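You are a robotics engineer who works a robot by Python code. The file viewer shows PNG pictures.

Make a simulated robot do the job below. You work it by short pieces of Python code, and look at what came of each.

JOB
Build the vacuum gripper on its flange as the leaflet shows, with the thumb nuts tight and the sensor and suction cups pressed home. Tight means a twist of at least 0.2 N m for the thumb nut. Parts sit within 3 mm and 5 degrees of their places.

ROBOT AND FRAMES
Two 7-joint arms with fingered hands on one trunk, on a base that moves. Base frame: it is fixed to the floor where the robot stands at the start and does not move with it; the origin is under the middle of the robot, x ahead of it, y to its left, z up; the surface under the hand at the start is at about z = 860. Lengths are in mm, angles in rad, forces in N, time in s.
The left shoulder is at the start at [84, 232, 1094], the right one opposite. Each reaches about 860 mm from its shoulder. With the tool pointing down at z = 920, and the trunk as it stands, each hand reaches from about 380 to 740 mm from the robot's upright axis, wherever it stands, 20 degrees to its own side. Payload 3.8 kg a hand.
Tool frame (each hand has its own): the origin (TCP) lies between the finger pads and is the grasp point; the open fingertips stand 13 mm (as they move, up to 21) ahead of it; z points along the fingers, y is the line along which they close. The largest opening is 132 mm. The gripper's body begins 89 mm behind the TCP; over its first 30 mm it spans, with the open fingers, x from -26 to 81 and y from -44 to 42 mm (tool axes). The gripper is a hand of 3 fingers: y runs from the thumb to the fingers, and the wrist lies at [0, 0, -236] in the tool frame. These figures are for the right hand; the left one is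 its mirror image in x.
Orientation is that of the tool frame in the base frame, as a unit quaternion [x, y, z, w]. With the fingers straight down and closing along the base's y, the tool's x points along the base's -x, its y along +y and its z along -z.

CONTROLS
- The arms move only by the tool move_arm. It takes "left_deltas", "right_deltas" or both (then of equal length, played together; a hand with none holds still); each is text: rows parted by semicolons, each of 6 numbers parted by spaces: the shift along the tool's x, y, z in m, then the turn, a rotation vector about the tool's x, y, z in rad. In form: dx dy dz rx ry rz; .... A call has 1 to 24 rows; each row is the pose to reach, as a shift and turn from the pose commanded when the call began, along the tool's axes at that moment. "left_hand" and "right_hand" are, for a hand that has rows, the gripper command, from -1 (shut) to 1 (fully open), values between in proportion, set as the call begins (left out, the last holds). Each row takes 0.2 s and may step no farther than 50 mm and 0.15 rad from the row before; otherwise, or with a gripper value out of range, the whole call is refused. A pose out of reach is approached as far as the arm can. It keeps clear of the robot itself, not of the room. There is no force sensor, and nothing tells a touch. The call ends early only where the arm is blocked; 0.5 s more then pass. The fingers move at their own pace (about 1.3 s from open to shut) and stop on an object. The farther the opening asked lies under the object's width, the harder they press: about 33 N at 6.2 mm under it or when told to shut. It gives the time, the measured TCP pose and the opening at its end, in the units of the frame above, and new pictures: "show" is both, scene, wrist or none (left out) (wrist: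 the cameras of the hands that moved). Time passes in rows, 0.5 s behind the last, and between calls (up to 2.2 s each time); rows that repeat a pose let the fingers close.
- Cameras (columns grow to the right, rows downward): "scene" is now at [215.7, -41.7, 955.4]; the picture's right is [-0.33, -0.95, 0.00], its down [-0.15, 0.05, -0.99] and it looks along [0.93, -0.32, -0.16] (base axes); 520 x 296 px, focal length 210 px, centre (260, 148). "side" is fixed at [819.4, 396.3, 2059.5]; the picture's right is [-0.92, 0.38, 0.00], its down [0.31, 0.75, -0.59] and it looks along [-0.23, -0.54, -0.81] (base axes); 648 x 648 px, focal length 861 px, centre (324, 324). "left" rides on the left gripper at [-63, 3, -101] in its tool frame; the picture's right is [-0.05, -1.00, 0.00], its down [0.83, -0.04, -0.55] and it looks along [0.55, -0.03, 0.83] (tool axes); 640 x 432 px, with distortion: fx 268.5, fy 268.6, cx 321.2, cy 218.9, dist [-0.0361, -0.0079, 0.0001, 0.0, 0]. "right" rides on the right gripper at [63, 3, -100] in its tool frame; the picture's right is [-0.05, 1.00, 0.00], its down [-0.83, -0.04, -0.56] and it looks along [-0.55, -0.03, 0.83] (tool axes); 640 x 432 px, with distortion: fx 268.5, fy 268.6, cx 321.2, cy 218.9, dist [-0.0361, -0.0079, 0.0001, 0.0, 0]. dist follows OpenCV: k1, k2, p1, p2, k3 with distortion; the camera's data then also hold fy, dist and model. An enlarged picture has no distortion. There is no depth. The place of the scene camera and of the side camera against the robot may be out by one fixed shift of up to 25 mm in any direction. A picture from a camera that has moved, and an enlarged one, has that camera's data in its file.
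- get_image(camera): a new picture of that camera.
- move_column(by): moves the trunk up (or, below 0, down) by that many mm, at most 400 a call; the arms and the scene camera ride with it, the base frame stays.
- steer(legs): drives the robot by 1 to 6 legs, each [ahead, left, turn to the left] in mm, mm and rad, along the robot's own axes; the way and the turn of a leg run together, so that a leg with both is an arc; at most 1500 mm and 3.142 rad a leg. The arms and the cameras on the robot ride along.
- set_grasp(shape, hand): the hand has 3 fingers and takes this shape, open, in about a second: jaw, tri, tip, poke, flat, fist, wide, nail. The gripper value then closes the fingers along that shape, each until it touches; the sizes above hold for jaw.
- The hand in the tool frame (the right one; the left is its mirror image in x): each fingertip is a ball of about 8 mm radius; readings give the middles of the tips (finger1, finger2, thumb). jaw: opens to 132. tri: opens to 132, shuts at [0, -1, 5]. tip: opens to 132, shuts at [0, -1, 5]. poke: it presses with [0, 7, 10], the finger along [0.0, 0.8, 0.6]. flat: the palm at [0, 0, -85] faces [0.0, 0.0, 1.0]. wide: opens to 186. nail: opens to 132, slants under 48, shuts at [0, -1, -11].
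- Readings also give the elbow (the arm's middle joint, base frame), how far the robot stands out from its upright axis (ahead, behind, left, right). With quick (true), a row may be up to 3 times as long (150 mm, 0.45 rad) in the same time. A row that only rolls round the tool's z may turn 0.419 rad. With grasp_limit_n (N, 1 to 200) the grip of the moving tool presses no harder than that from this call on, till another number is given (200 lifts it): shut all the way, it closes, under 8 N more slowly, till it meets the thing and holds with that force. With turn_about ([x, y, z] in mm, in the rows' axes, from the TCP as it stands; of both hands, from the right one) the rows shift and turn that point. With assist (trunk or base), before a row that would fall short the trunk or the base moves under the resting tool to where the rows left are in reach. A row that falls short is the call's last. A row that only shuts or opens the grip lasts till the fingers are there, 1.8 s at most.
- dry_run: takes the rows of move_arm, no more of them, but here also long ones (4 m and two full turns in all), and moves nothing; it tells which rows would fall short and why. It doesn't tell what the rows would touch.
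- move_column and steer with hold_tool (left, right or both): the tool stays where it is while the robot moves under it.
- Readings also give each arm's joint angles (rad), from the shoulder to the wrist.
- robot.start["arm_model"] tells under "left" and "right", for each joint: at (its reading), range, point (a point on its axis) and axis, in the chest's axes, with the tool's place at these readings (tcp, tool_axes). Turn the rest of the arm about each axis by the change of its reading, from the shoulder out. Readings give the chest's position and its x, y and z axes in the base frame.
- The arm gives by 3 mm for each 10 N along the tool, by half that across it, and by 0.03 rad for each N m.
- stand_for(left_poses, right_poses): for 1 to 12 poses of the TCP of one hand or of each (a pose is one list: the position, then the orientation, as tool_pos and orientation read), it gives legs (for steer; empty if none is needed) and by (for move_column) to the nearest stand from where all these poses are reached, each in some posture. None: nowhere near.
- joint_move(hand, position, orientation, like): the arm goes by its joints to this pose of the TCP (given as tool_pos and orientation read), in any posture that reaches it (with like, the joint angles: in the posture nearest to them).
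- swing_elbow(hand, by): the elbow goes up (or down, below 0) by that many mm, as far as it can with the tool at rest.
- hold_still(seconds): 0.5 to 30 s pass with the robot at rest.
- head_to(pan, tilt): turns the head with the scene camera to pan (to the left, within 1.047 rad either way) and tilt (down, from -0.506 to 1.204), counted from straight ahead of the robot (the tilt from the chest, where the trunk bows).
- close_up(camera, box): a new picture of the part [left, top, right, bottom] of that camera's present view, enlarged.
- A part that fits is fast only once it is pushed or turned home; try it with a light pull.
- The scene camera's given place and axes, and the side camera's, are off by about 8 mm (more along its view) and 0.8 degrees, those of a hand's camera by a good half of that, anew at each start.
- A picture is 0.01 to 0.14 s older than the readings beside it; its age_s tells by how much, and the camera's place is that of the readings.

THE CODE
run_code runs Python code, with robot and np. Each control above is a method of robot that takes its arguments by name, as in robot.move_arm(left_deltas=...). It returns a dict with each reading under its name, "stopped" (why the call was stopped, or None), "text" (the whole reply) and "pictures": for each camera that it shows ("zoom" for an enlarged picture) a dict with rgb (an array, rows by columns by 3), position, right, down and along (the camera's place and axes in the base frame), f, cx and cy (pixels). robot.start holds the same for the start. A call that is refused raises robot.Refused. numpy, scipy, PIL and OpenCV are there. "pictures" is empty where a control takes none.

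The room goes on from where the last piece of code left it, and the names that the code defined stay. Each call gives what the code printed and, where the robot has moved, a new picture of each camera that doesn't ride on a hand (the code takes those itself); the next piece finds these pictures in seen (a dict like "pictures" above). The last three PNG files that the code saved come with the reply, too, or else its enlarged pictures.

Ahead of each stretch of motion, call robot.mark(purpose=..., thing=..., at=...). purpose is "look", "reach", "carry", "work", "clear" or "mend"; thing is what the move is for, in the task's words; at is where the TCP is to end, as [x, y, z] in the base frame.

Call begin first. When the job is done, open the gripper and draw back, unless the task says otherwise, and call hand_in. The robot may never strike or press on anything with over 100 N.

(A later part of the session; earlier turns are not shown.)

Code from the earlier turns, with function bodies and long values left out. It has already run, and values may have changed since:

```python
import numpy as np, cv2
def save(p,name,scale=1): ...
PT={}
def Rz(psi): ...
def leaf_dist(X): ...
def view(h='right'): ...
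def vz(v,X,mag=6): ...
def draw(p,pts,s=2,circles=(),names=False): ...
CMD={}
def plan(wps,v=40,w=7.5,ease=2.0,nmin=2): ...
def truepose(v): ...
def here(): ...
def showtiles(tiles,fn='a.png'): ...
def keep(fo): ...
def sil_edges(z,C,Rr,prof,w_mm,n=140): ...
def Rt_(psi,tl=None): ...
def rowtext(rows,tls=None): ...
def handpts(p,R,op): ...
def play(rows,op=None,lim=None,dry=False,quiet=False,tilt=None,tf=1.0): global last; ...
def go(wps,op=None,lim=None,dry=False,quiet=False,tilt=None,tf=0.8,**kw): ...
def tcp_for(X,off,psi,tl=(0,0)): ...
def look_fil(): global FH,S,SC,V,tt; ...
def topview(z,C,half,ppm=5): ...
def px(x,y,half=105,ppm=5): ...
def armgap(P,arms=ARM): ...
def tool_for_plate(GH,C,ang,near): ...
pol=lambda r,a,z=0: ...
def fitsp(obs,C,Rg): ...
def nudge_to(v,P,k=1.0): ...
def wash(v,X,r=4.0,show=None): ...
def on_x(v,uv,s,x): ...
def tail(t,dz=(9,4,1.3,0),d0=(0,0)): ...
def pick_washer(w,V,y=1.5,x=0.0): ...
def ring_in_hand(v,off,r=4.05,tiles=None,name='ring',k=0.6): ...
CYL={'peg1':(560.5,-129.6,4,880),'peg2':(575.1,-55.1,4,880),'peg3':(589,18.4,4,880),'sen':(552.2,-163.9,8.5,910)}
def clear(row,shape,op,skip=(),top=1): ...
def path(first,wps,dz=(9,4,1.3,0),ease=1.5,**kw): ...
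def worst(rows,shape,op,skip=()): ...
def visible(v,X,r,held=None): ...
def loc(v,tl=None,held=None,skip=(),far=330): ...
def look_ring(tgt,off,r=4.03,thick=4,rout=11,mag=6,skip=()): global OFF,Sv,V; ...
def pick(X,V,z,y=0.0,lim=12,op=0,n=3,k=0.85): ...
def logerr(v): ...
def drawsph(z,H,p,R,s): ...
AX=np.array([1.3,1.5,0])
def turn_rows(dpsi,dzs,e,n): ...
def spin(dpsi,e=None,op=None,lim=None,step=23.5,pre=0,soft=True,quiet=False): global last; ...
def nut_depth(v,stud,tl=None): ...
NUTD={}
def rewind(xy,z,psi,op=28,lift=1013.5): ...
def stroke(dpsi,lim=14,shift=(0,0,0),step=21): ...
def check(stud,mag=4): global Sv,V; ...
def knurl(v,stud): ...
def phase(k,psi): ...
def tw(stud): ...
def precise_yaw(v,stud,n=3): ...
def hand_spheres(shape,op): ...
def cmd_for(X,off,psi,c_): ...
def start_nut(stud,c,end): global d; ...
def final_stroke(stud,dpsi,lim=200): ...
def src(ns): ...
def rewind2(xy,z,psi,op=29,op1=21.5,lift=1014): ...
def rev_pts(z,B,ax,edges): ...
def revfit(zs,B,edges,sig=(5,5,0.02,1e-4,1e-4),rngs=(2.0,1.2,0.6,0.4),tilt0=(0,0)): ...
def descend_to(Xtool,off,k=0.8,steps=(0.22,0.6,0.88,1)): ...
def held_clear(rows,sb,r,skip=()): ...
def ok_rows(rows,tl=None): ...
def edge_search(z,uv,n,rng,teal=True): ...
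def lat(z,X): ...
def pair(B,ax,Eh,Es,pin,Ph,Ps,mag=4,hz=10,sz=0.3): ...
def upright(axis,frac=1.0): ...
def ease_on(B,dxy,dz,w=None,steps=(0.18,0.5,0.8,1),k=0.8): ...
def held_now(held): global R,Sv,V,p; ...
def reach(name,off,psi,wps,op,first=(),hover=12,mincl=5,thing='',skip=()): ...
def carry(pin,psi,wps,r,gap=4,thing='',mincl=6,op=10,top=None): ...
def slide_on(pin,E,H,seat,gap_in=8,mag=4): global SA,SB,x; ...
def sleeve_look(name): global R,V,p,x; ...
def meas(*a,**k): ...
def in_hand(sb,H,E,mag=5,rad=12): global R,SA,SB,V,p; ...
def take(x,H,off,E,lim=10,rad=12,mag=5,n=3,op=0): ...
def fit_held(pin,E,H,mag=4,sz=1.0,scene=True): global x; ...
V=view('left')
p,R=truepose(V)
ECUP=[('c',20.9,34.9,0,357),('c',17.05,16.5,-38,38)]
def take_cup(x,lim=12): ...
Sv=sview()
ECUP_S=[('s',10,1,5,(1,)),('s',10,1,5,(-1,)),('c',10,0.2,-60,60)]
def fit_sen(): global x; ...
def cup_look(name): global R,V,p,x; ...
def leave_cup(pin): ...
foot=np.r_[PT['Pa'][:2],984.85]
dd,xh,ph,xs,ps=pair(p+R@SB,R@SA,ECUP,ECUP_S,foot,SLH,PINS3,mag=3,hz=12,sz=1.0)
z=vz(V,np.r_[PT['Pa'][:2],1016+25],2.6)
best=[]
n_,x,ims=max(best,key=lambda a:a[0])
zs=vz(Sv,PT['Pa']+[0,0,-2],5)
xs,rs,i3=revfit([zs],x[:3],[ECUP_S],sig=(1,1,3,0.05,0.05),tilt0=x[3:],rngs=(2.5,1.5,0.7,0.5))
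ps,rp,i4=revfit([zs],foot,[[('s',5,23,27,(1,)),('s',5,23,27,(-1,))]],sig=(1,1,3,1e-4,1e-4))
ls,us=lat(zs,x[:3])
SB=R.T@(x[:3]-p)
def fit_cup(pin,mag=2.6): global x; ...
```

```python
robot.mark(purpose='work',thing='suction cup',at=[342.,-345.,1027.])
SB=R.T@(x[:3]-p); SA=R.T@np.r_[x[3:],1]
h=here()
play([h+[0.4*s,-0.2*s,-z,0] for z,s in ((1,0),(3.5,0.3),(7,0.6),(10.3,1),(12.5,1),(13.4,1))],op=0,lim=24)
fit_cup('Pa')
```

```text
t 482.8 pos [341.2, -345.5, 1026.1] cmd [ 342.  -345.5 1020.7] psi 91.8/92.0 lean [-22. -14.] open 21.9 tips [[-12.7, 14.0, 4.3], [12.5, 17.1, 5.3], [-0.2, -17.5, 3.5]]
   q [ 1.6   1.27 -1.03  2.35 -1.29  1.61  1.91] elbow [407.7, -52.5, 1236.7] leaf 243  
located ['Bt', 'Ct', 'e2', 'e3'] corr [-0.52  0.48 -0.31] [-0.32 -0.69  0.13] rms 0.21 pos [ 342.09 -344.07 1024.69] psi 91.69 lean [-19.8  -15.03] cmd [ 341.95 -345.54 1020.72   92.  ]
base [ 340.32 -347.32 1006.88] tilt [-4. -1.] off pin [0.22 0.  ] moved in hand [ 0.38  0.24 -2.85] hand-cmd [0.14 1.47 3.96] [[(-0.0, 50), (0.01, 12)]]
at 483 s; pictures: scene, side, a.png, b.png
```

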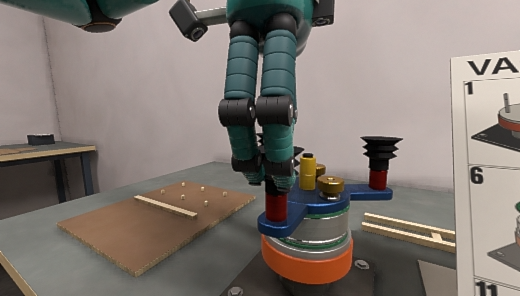

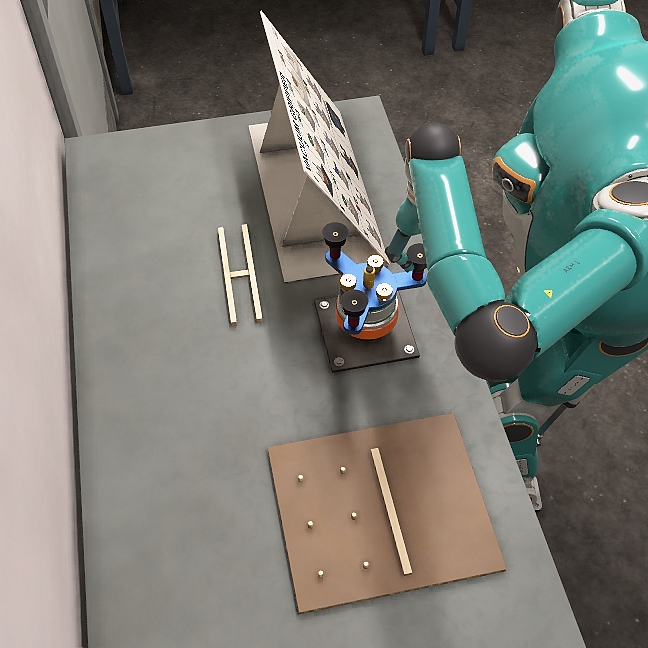

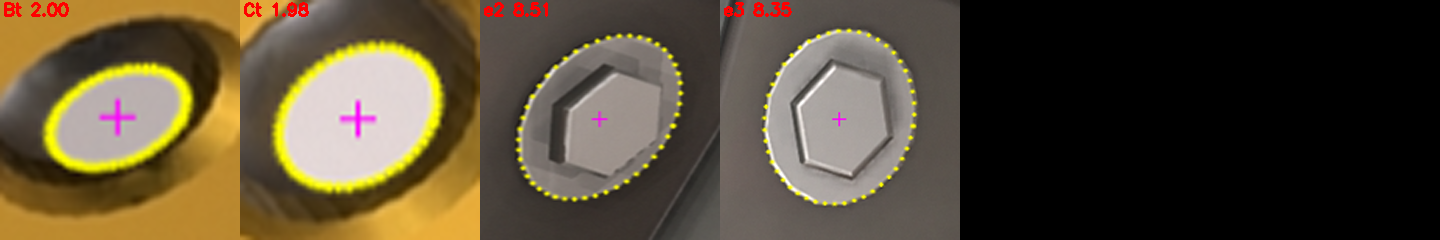

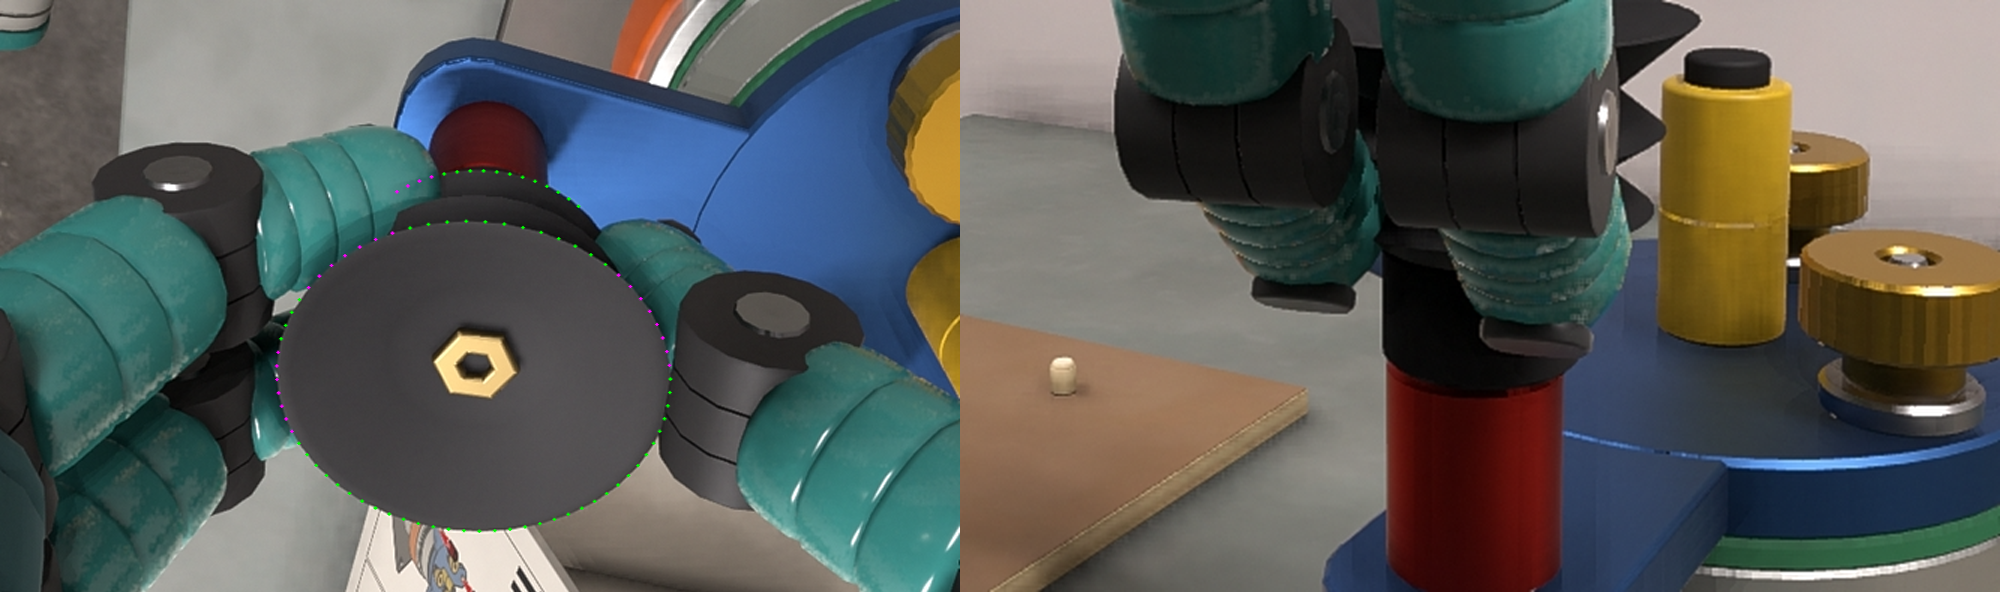

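```python
SB=R.T@(x[:3]-p); SA=R.T@np.r_[x[3:],1]
h=here()
play([np.r_[h[0],h[1],zz,h[3]] for zz in (1023.8,1026.6,1027.6)])
fit_cup('Pa')
```

```text
t 483.7 pos [341.3, -345.6, 1026.2] cmd [ 342.  -345.5 1027.6] psi 91.8/92.0 lean [-27. -10.] open 20.6 tips [[-12.7, 14.0, 4.3], [12.0, 17.5, 5.4], [-0.2, -17.5, 3.5]]
   q [ 1.61  1.27 -1.03  2.35 -1.28  1.61  1.91] elbow [410.4, -51.5, 1237.7] leaf 243  
located ['Bt', 'Ct', 'e2', 'e3'] corr [-0.15 -0.85 -0.54] [-1.66 -0.5  -1.65] rms 0.23 pos [ 342.27 -343.82 1026.12] psi 91.69 lean [-22.98 -12.82] cmd [ 341.95 -345.54 1027.6    92.  ]
base [ 340.09 -346.95 1007.44] tilt [ 0. -4.] off pin [-0.01  0.38] moved in hand [-0.11  0.33  0.88] hand-cmd [ 0.31  1.72 -1.48] [[(-0.0, 46), (0.02, 11)]]
at 484 s; pictures: scene, side, a.png, b.png
```

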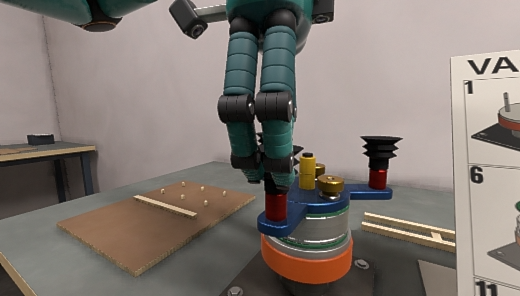

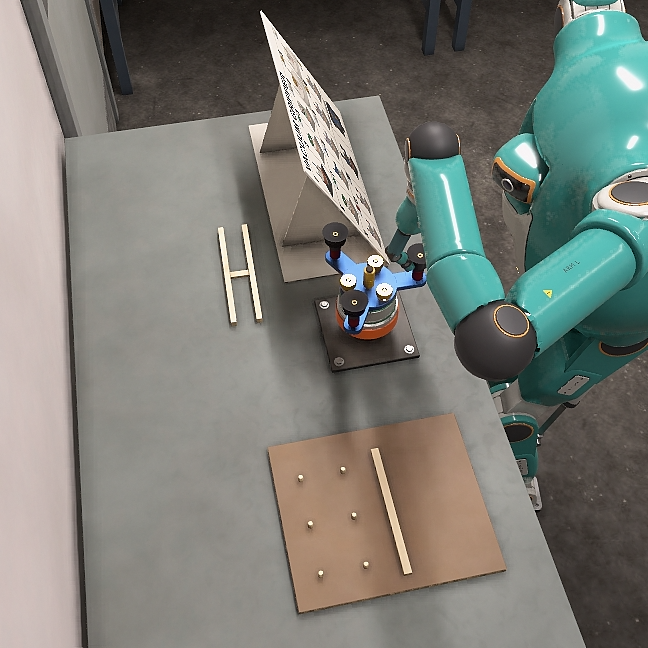

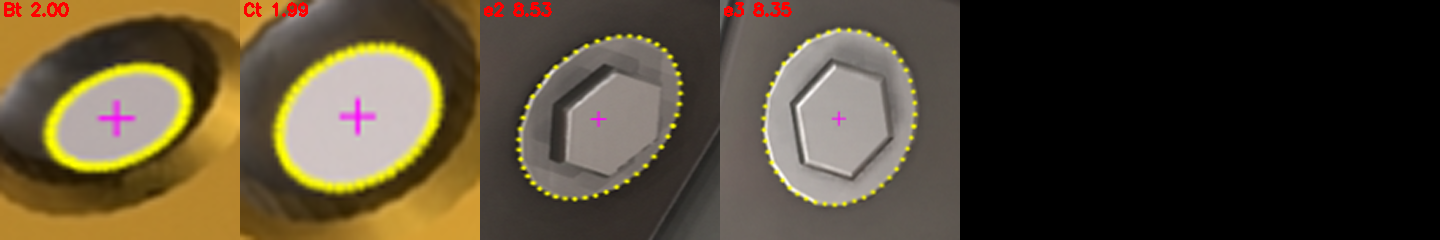

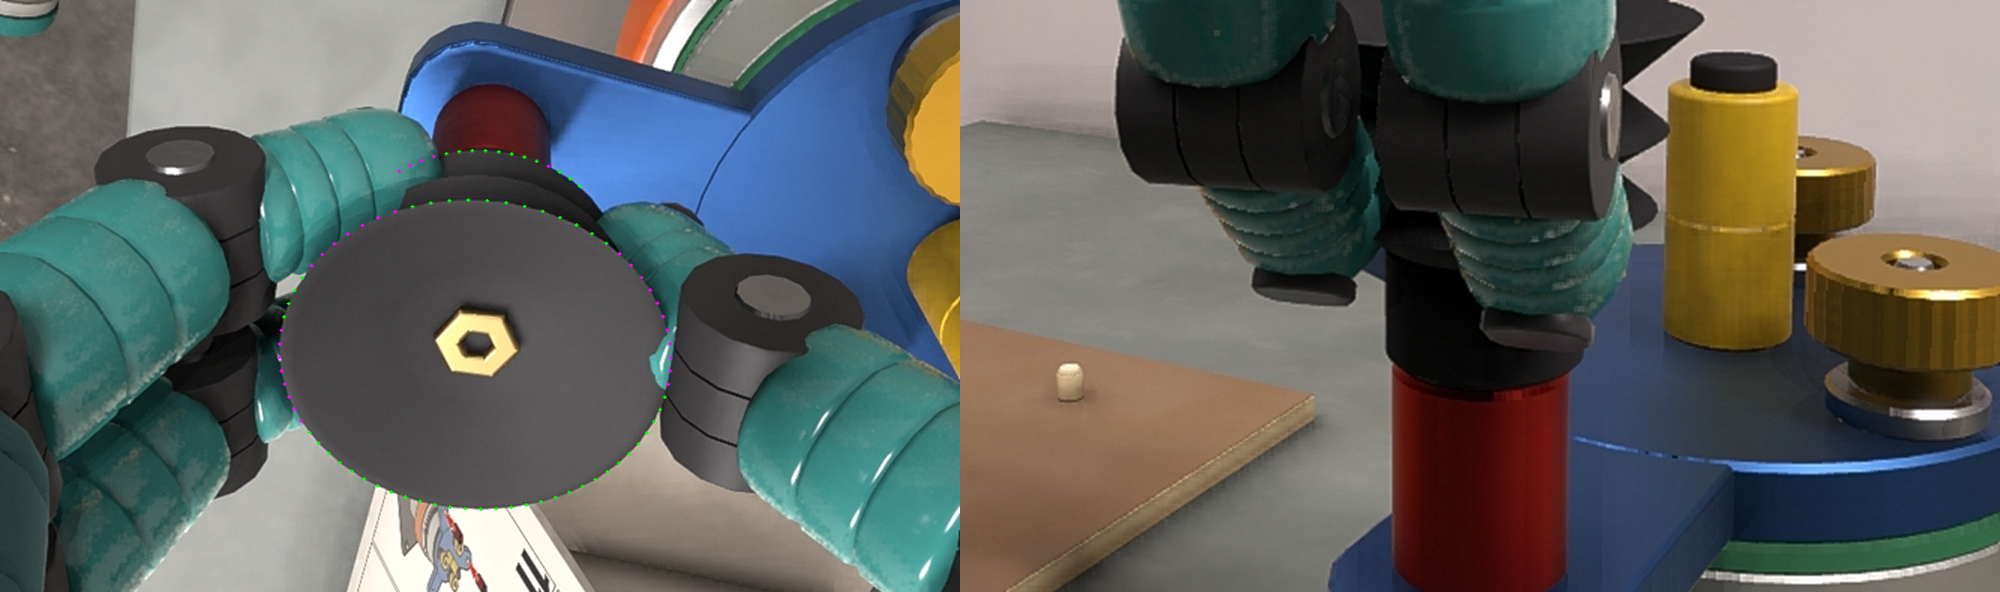

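```python
CYL['cA']=(PT['Pa'][0],PT['Pa'][1],21,1042.7)
leave_cup('Pa'); save(V,'a.png',2)
z=vz(Sv,np.r_[415,-362,960],2.2); save(z,'b.png',3)
```

```text
located ['Bt', 'Ct', 'e3'] corr [-0.12 -0.3  -0.83] [-0.91 -0.37 -0.87] rms 0.12 pos [ 342.05 -345.58 1059.27] psi 91.74 lean [ 2.86 -4.25] cmd [ 342.12 -346.56 1059.     92.  ]
cup on Pa [ 340.06 -347.19 1007.22] tilt [-1.15  1.78] [[(-0.0, 71), (0.01, 14)]]
at 485 s; pictures: scene, side, c.png, a.png, b.png
```

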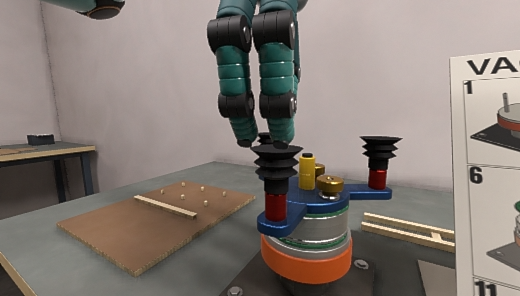

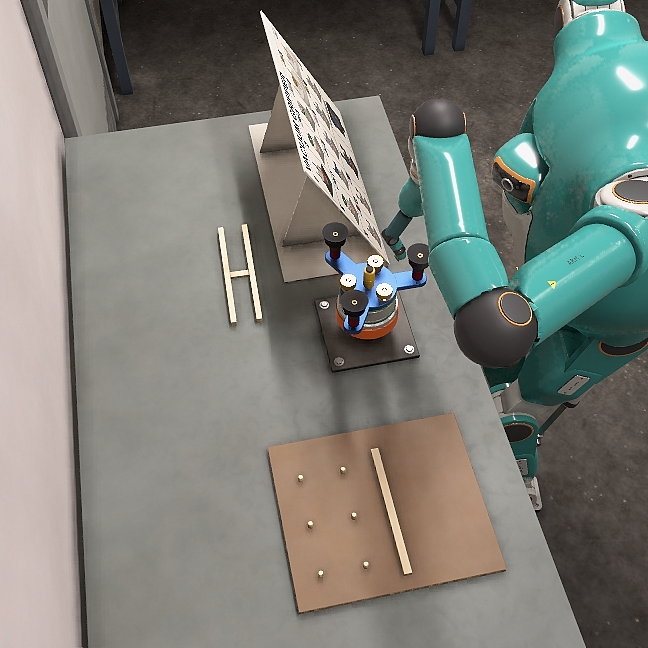

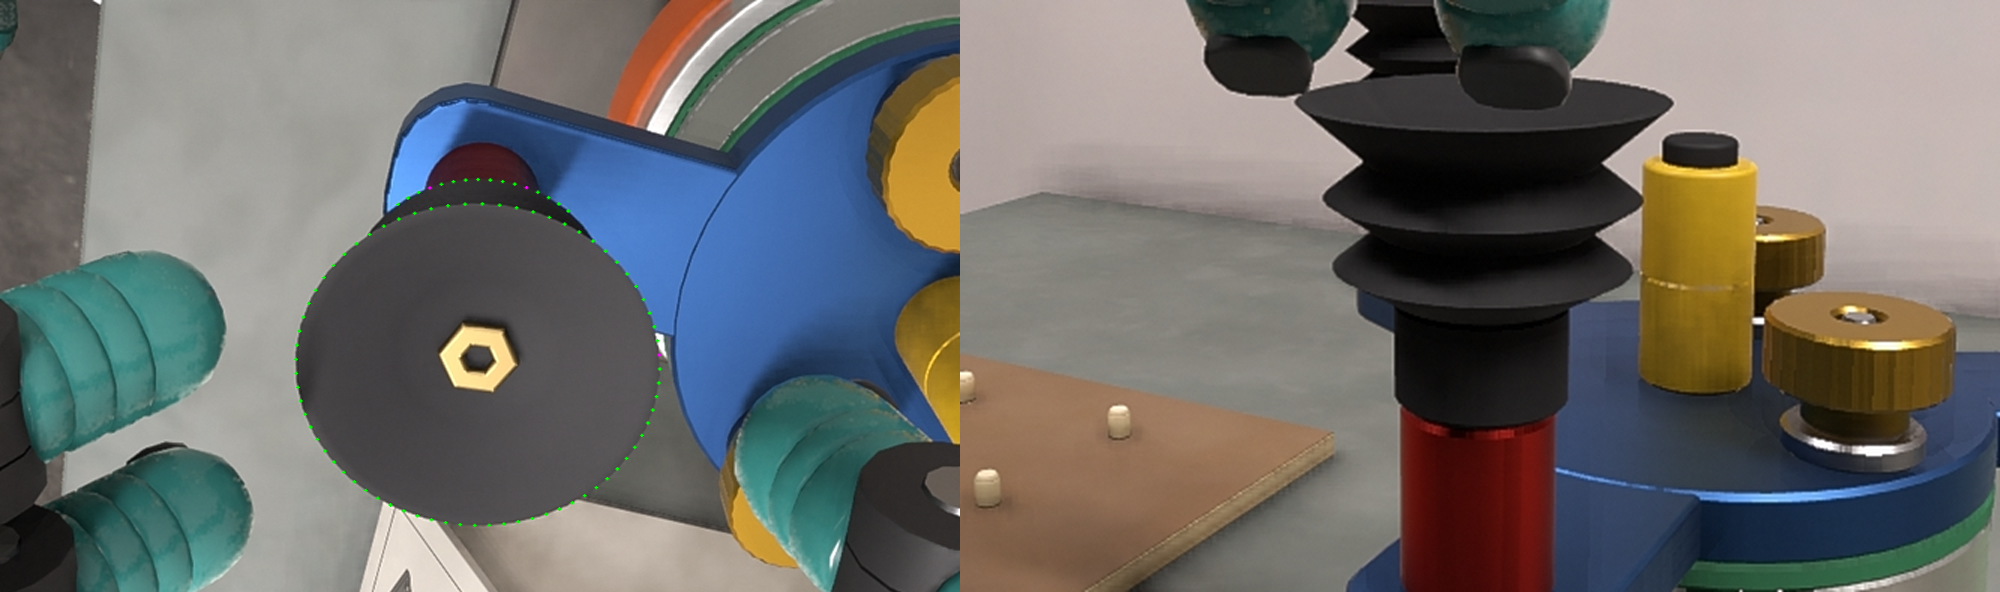

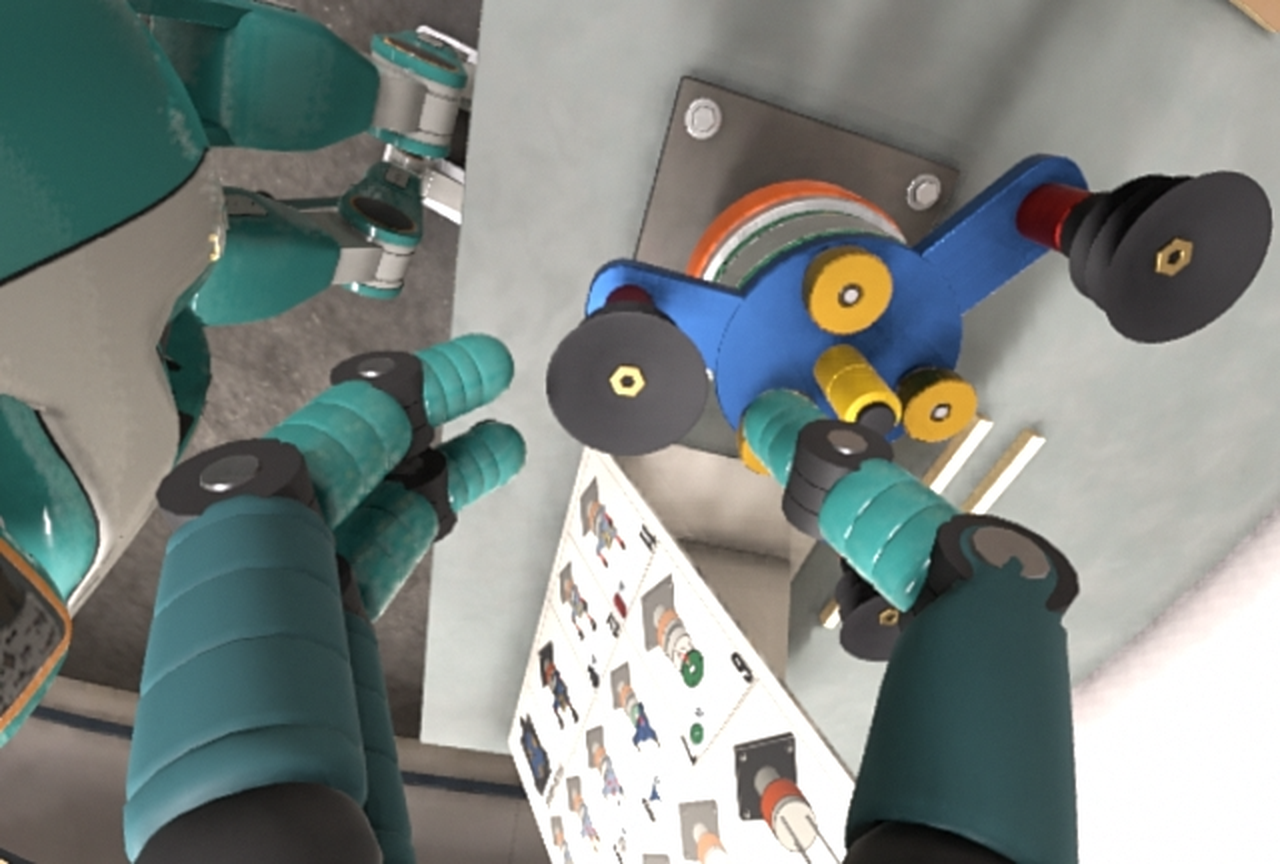

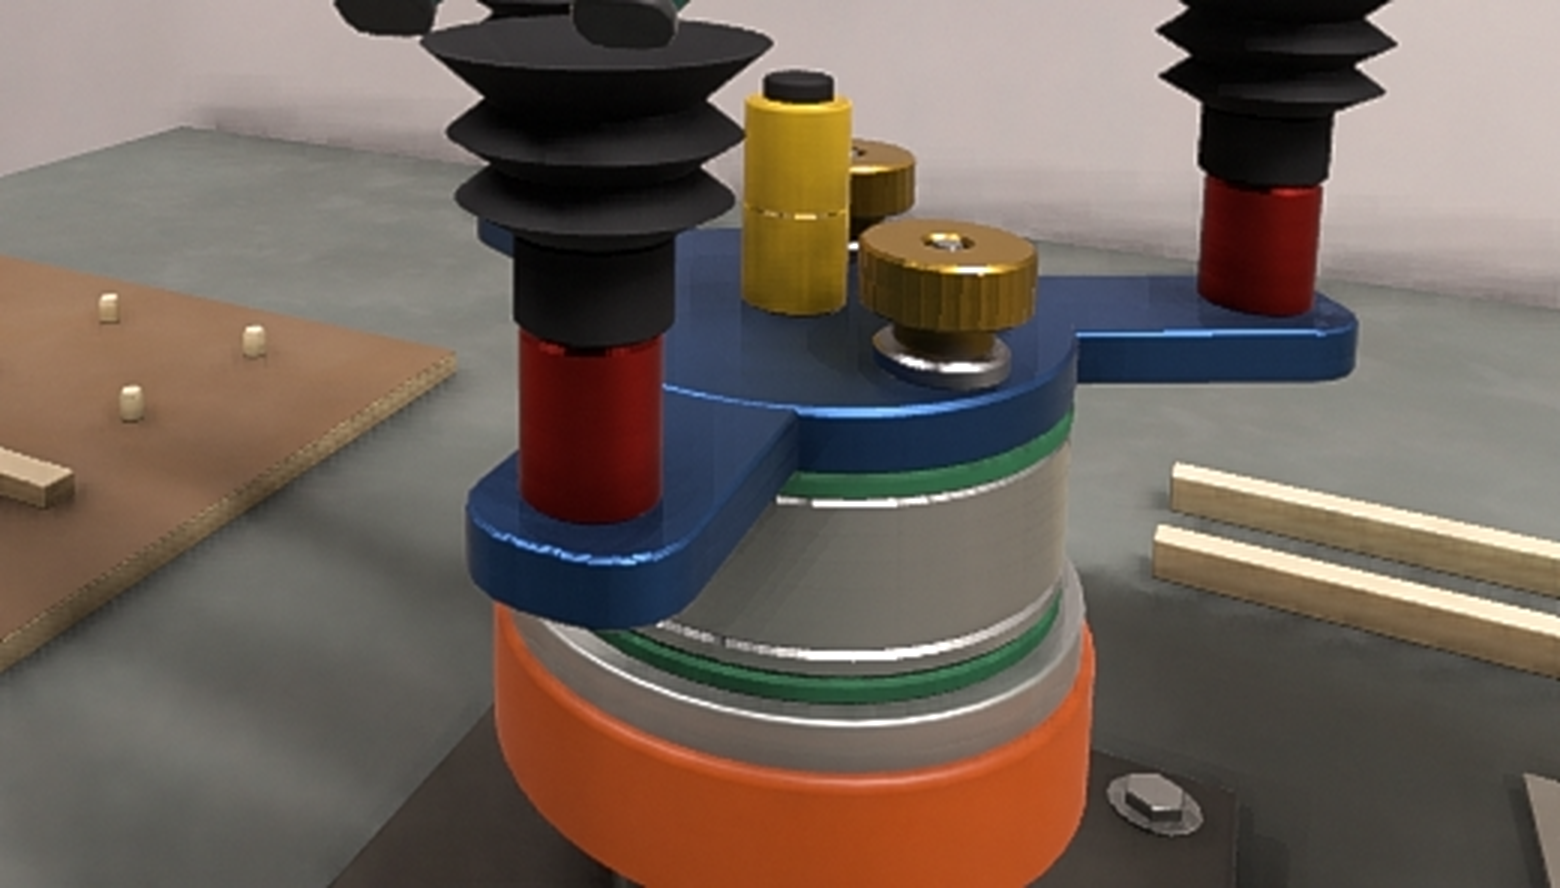

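```python
zz=robot.close_up(camera='left',box=[235,215,400,432])['pictures']['zoom']; save(np.ascontiguousarray(np.rot90(zz['rgb'],2)),'a.png',2)
C0=dict(CYL)
for n in ('cA','cB','cC'): print(n,CYL[n])
for ps in range(-180,180,10):
    print(ps,[clear(np.r_[PT['At'][:2],1004.6,ps],'jaw',o,skip=('At',),top=2) for o in (17,24)],'leaf %.0f'%leaf_dist(handpts(np.r_[PT['At'][:2],1004.6],Rz(ps),24)).min())
save(V['rgb'][:40,:40],'b.png');save(V['rgb'][:40,:40],'c.png')
```

```text
cA (np.float64(340.0966585044397), np.float64(-347.3278484453805), 21, 1042.7)
cB (np.float64(444.3448659965164), np.float64(-438.329778799648), 21, 1042.7)
cC (np.float64(470.9963579292776), np.float64(-302.5311430197771), 21, 1042.7)
-180 [[(1.6, 'P0'), (3.5, 'cB')], [(2.1, 'P0'), (3.5, 'cB')]] leaf 32
-170 [[(-3.6, 'cB'), (6.2, 'P0')], [(-4.4, 'cB'), (7.1, 'P0')]] leaf 26
-160 [[(-7.0, 'cB'), (10.6, 'P0')], [(-9.2, 'cB'), (10.6, 'cA')]] leaf 26
-150 [[(-8.3, 'cB'), (5.6, 'cA')], [(-9.5, 'cB'), (3.9, 'cA')]] leaf 30
-140 [[(-6.4, 'cB'), (1.1, 'cA')], [(-8.4, 'cB'), (-0.9, 'cA')]] leaf 36
-130 [[(-6.7, 'cB'), (-1.2, 'cA')], [(-9.2, 'cB'), (-3.0, 'cA')]] leaf 44
-120 [[(-7.5, 'cB'), (-1.4, 'cA')], [(-9.2, 'cB'), (-3.1, 'cA')]] leaf 54
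-110 [[(-5.5, 'cB'), (0.6, 'cA')], [(-6.3, 'cB'), (-1.4, 'cA')]] leaf 62
-100 [[(-2.5, 'P0'), (0.1, 'cB')], [(-2.1, 'P0'), (-0.5, 'cB')]] leaf 50
-90 [[(-6.1, 'P0'), (3.1, 'Bt')], [(-6.0, 'P0'), (1.4, 'Bt')]] leaf 40
-80 [[(-10.4, 'P0'), (4.4, 'Bt')], [(-10.4, 'P0'), (2.3, 'Bt')]] leaf 36
-70 [[(-15.3, 'P0'), (6.1, 'Bt')], [(-15.3, 'P0'), (3.9, 'Bt')]] leaf 39
-60 [[(-15.3, 'P0'), (4.0, 'Bt')], [(-14.8, 'P0'), (1.9, 'Bt')]] leaf 39
-50 [[(-10.7, 'P0'), (3.8, 'Bt')], [(-9.4, 'P0'), (2.0, 'Bt')]] leaf 37
-40 [[(-9.8, 'P0'), (3.8, 'Ct')], [(-8.7, 'P0'), (2.3, 'Ct')]] leaf 37
-30 [[(-15.1, 'P0'), (3.1, 'Ct')], [(-14.0, 'P0'), (1.4, 'Ct')]] leaf 29
-20 [[(-15.7, 'P0'), (4.4, 'Ct')], [(-15.7, 'P0'), (2.3, 'Ct')]] leaf 25
-10 [[(-10.7, 'P0'), (6.1, 'Ct')], [(-10.7, 'P0'), (3.9, 'Ct')]] leaf 28
0 [[(-6.0, 'P0'), (4.0, 'Ct')], [(-6.1, 'P0'), (1.9, 'Ct')]] leaf 32
10 [[(-2.1, 'P0'), (3.0, 'cA')], [(-2.0, 'P0'), (2.0, 'Ct')]] leaf 26
20 [[(-4.1, 'cA'), (1.3, 'P0')], [(-4.7, 'cA'), (2.0, 'P0')]] leaf 26
30 [[(-7.7, 'cA'), (1.7, 'cB')], [(-9.2, 'cA'), (-0.5, 'cB')]] leaf 30
40 [[(-9.2, 'cA'), (-0.7, 'cB')], [(-10.4, 'cA'), (-2.7, 'cB')]] leaf 36
50 [[(-6.6, 'cA'), (-0.8, 'cB')], [(-9.2, 'cA'), (-2.7, 'cB')]] leaf 44
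60 [[(-7.5, 'cA'), (1.3, 'cB')], [(-9.2, 'cA'), (-0.8, 'cB')]] leaf 54
70 [[(-8.4, 'cA'), (5.6, 'cB')], [(-9.5, 'cA'), (3.9, 'cB')]] leaf 66
80 [[(-6.0, 'cA'), (11.4, 'P0')], [(-6.9, 'cA'), (10.4, 'cB')]] leaf 71
90 [[(-0.7, 'cA'), (7.0, 'P0')], [(-1.2, 'cA'), (7.7, 'P0')]] leaf 69
100 [[(2.5, 'P0'), (7.1, 'cA')], [(2.7, 'P0'), (7.3, 'cA')]] leaf 69
110 [[(-2.0, 'P0'), (15.1, 'cA')], [(-2.4, 'P0'), (12.8, 'Bt')]] leaf 72
120 [[(-6.4, 'P0'), (15.7, 'Bt')], [(-7.5, 'P0'), (13.2, 'Bt')]] leaf 60
130 [[(-10.1, 'P0'), (17.1, 'Bt')], [(-12.4, 'P0'), (14.9, 'Bt')]] leaf 48
140 [[(-12.0, 'P0'), (19.4, 'Bt')], [(-14.5, 'P0'), (17.5, 'Bt')]] leaf 37
150 [[(-10.7, 'P0'), (17.9, 'Ct')], [(-13.0, 'P0'), (15.7, 'Ct')]] leaf 29
160 [[(-7.2, 'P0'), (16.1, 'Ct')], [(-8.2, 'P0'), (13.7, 'Ct')]] leaf 25
170 [[(-2.9, 'P0'), (11.8, 'cB')], [(-3.0, 'P0'), (11.7, 'cB')]] leaf 28
at 485 s; pictures: a.png, b.png, c.png
```

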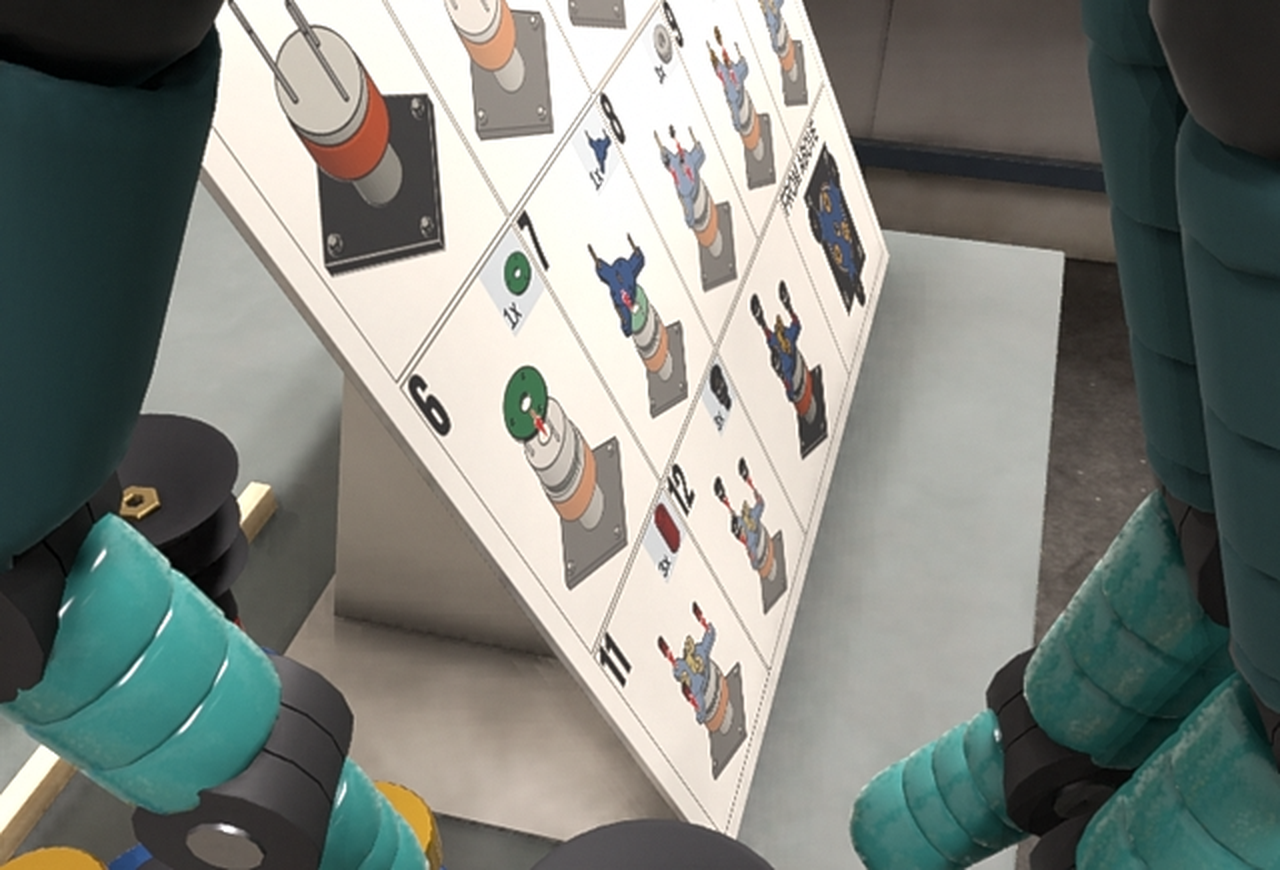

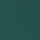

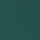

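```python
def clear_t(P,psi,tl,op):
    H=hand_spheres('jaw',op); Q=np.array(P)+H[:,:3]@Rt_(psi,np.r_[tl,0]).T; out={}
    for n in ('P0','Bt','Ct','cA','cB','cC'):
        cx,cy,r,zt=CYL[n]; dr=np.hypot(Q[:,0]-cx,Q[:,1]-cy)-r; dz=Q[:,2]-zt
        out[n]=round(float((np.where((dr>0)&(dz>0),np.hypot(dr,dz),np.maximum(dr,dz))-H[:,3]).min()),1)
    return sorted(out.items(),key=lambda a:a[1])[:2]
for tx in (0,0.05,0.08):
    for ps in (90,94,98,102,106):
        print(tx,ps,clear_t(np.r_[PT['At'][:2],1004.6],ps,(tx,0),24),clear_t(np.r_[PT['At'][:2],1003.5],ps,(tx,0),16))
print(Rt_(98,np.array([0.05,0,0]))[:,2])
save(V['rgb'][:40,:40],'a.png')
```

```text
0 90 [('cA', -1.2), ('P0', 7.7)] [('cA', -1.0), ('P0', 7.0)]
0 94 [('cA', 2.1), ('P0', 5.7)] [('cA', 2.0), ('P0', 5.2)]
0 98 [('P0', 3.7), ('cA', 5.5)] [('P0', 3.4), ('cA', 5.2)]
0 102 [('P0', 1.7), ('cA', 9.1)] [('P0', 1.6), ('cA', 8.5)]
0 106 [('P0', -0.3), ('cA', 12.4)] [('P0', -0.1), ('cA', 11.9)]
0.05 90 [('cA', 0.9), ('P0', 8.5)] [('cA', 1.1), ('P0', 7.8)]
0.05 94 [('cA', 4.2), ('P0', 6.6)] [('cA', 4.1), ('P0', 6.0)]
0.05 98 [('P0', 4.5), ('cA', 7.6)] [('P0', 4.3), ('cA', 7.3)]
0.05 102 [('P0', 2.5), ('cA', 10.3)] [('P0', 2.5), ('cA', 10.6)]
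0.05 106 [('P0', 0.5), ('cA', 12.9)] [('P0', 0.7), ('cA', 13.4)]
0.08 90 [('cA', 2.2), ('P0', 8.4)] [('cA', 2.4), ('P0', 8.3)]
0.08 94 [('cA', 5.4), ('P0', 7.0)] [('cA', 5.4), ('P0', 6.5)]
0.08 98 [('P0', 5.0), ('cA', 8.2)] [('P0', 4.8), ('cA', 8.5)]
0.08 102 [('P0', 3.0), ('cA', 10.6)] [('P0', 3.0), ('cA', 11.5)]
0.08 106 [('P0', 1.0), ('cA', 13.2)] [('P0', 1.2), ('cA', 13.7)]
[ 0.    0.05 -1.  ]
at 485 s; pictures: a.png
```

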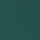

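```python
w=np.array([0.05,0,0]); psA=99.0
tA=np.r_[PT['At']+[0,0,0.1]-np.array([-1.2,0.4,-0.3]),psA]
rows=np.vstack([plan([np.r_[356,-357,1066,94],np.r_[388,-382,1062,98],np.r_[tA[:2],1040,psA],tA+[0,0,20,0]],v=22,ease=1.3),[tA+[0,0,18,0]]])
print(rows.round(0).tolist()); print([clear_t(q[:3],q[3],(0.05*min(1,(i+1)/len(rows)/0.6),0),40 if i<2 else 25)[0] for i,q in enumerate(rows)])
assert ok_rows(rows,w)
save(V['rgb'][:40,:40],'a.png')
```

```text
[[348.0, -351.0, 1063.0, 93.0], [364.0, -363.0, 1066.0, 95.0], [380.0, -376.0, 1064.0, 97.0], [394.0, -386.0, 1053.0, 99.0], [397.0, -388.0, 1033.0, 99.0], [397.0, -388.0, 1025.0, 99.0], [397.0, -388.0, 1023.0, 99.0]]
[('cA', 9.0), ('cA', 11.5), ('cA', 10.8), ('cA', 14.9), ('P0', 6.4), ('P0', 5.4), ('P0', 5.4)]
7 rows: every row is in reach | leaf 74
at 485 s; pictures: scene, side, a.png
```

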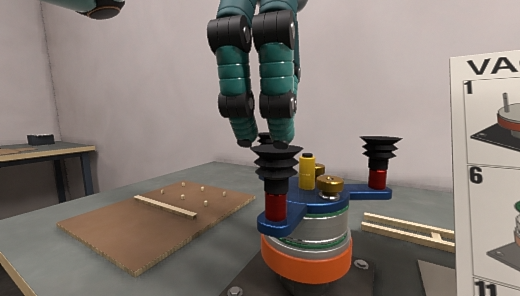

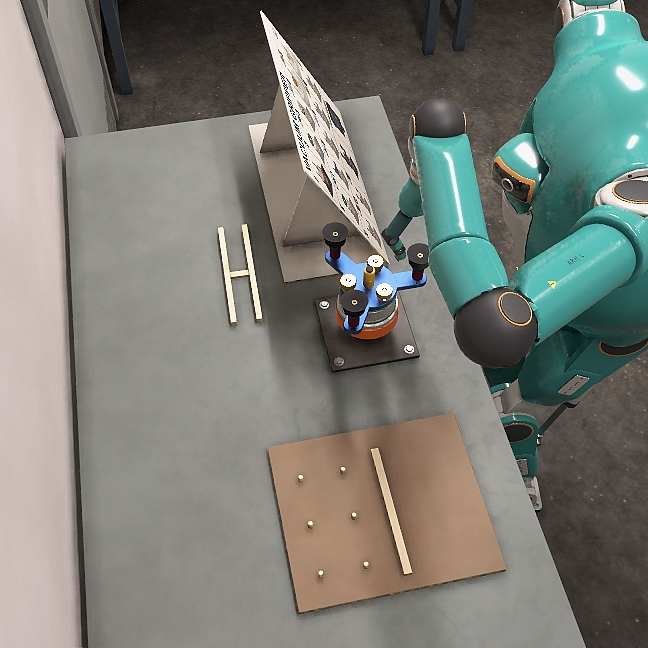

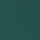

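```python
robot.mark(purpose='reach',thing='thumb nut',at=[float(v) for v in tA[:3].round()])
rows=np.vstack([plan([np.r_[356,-357,1066,94],np.r_[386,-381,1063,98],tA+[0,0,36,0]],v=22,ease=1.3),[tA+[0,0,34,0]]])
play(rows,op=25,tilt=(0.05,0),tf=0.7)
NUTD['At']=0.1; V=view('left'); tl=[]; loc(V,tl); p,R=truepose(V); print('depth A %.2f'%nut_depth(V,'At',tl)); showtiles(tl)
print('real TCP minus stud',p+R@AX-PT['At']); save(V,'b.png',2)
for n in ('Bt','Ct'):
    if visible(V,PT[n],4,None): NUTD[n]=0.05; print(n,'depth %.2f'%nut_depth(V,n))
```

```text
t 486.7 pos [396.4, -389.1, 1040.0] cmd [ 397.1 -388.3 1038.9] psi 98.7/99.0 lean [-3. 52.] open 24.9 tips [[-12.3, 19.9, 5.3], [12.6, 20.1, 4.6], [0.0, -21.9, 3.4]]
   q [ 1.68  1.1  -1.1   2.06 -1.33  1.73  1.92] elbow [427.1, -105.9, 1238.7] leaf 194  
located ['At', 'Bt', 'Ct', 'e4'] corr [-1.17  1.01 -0.85] [ 0.75  1.05 -1.64] rms 0.14 pos [ 397.27 -386.37 1038.98] psi 98.49 lean [-0.67 52.18] cmd [ 397.15 -388.27 1038.95   99.  ]
depth A 0.07
real TCP minus stud [ 0.03  0.   34.35]
Bt depth -0.02
Ct depth 0.02
at 487 s; pictures: scene, side, a.png, b.png
```

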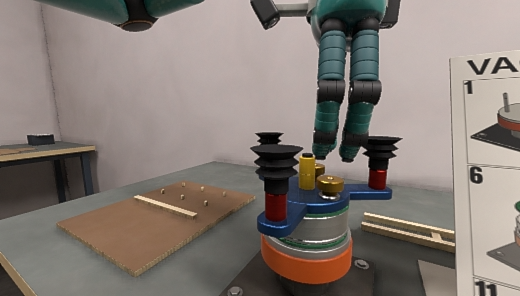

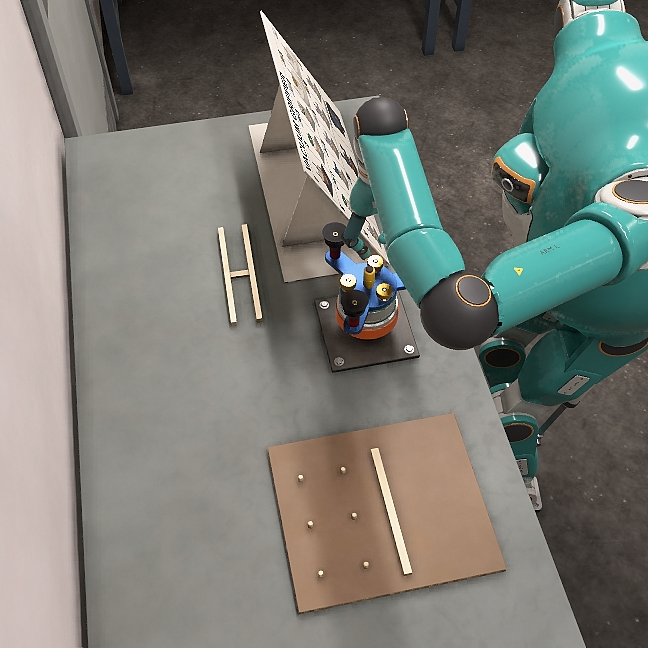

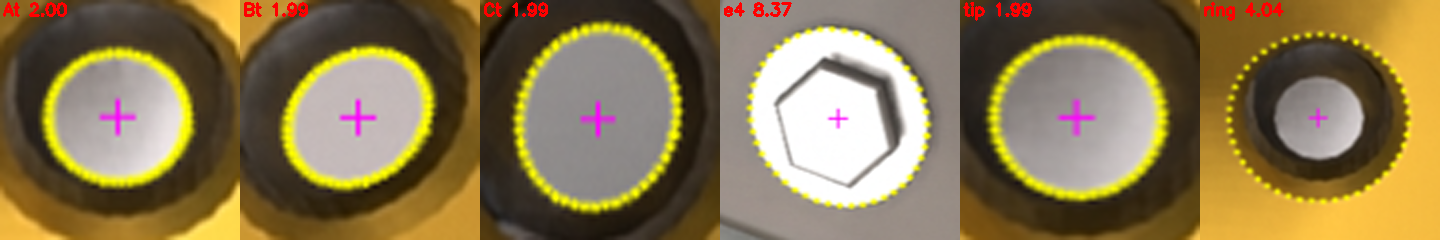

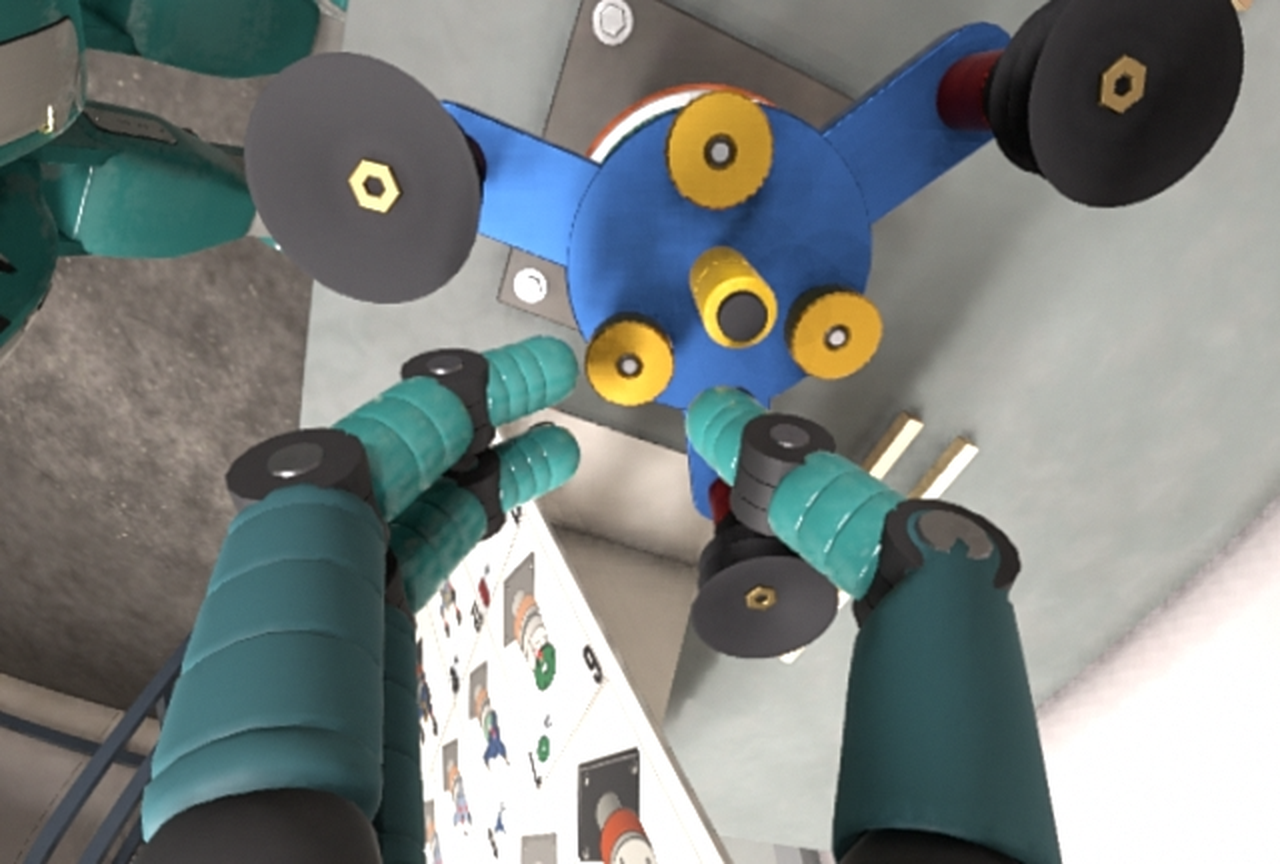

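```python
h=here(); sh=Rz(99)@np.array([0,-1.0,0])
print([clear_t(np.r_[PT['At'][:2]+sh[:2],zz],99,(0.05,0),29) for zz in (1030,1015,1004.6)])
assert clear_t(np.r_[PT['At'][:2]+sh[:2],1004.6],99,(0.05,0),29)[0][1]>2.5
play([h+np.r_[sh[:2],-z,0] for z in (4,13,23,30,33.3,34.2)],op=29)
check('At'); tw('At'); y0=precise_yaw(V,'At',1); print('free yaw lag %.2f'%(y0[0]-CMD['psi']),'real TCP minus stud',truepose(V)[0]+truepose(V)[1]@AX-PT['At'])
```

```text
[[('P0', 4.9), ('cA', 8.1)], [('P0', 4.7), ('cA', 8.1)], [('P0', 4.7), ('cA', 8.1)]]
t 488.1 pos [398.5, -389.3, 1006.7] cmd [ 398.1 -388.1 1004.7] psi 98.7/99.0 lean [-3. 52.] open 28.8 tips [[-12.1, 21.9, 4.6], [12.0, 21.9, 5.0], [-0.4, -22.6, 4.0]]
   q [ 1.62  1.09 -1.13  2.08 -1.41  1.68  1.93] elbow [430.7, -103.9, 1219.5] leaf 168  
located ['Bt', 'Ct'] corr [ 0.19 -0.43 -0.48] [ 0.06  0.29 -1.03] rms 0.08 pos [ 398.89 -387.37 1004.69] psi 98.50 lean [-2.01 53.68] cmd [ 398.14 -388.12 1004.75   99.  ]
stud in tool [0.07 2.99 0.12] depth 0.09 err [ 0.76  0.74 -0.06]
knurl 4.2 (amp 2.3) hand lag -0.50
free yaw lag -0.51 real TCP minus stud [ 1.65 -1.01  0.07]
at 488 s; pictures: scene, side, a.png, b.png, c.png
```

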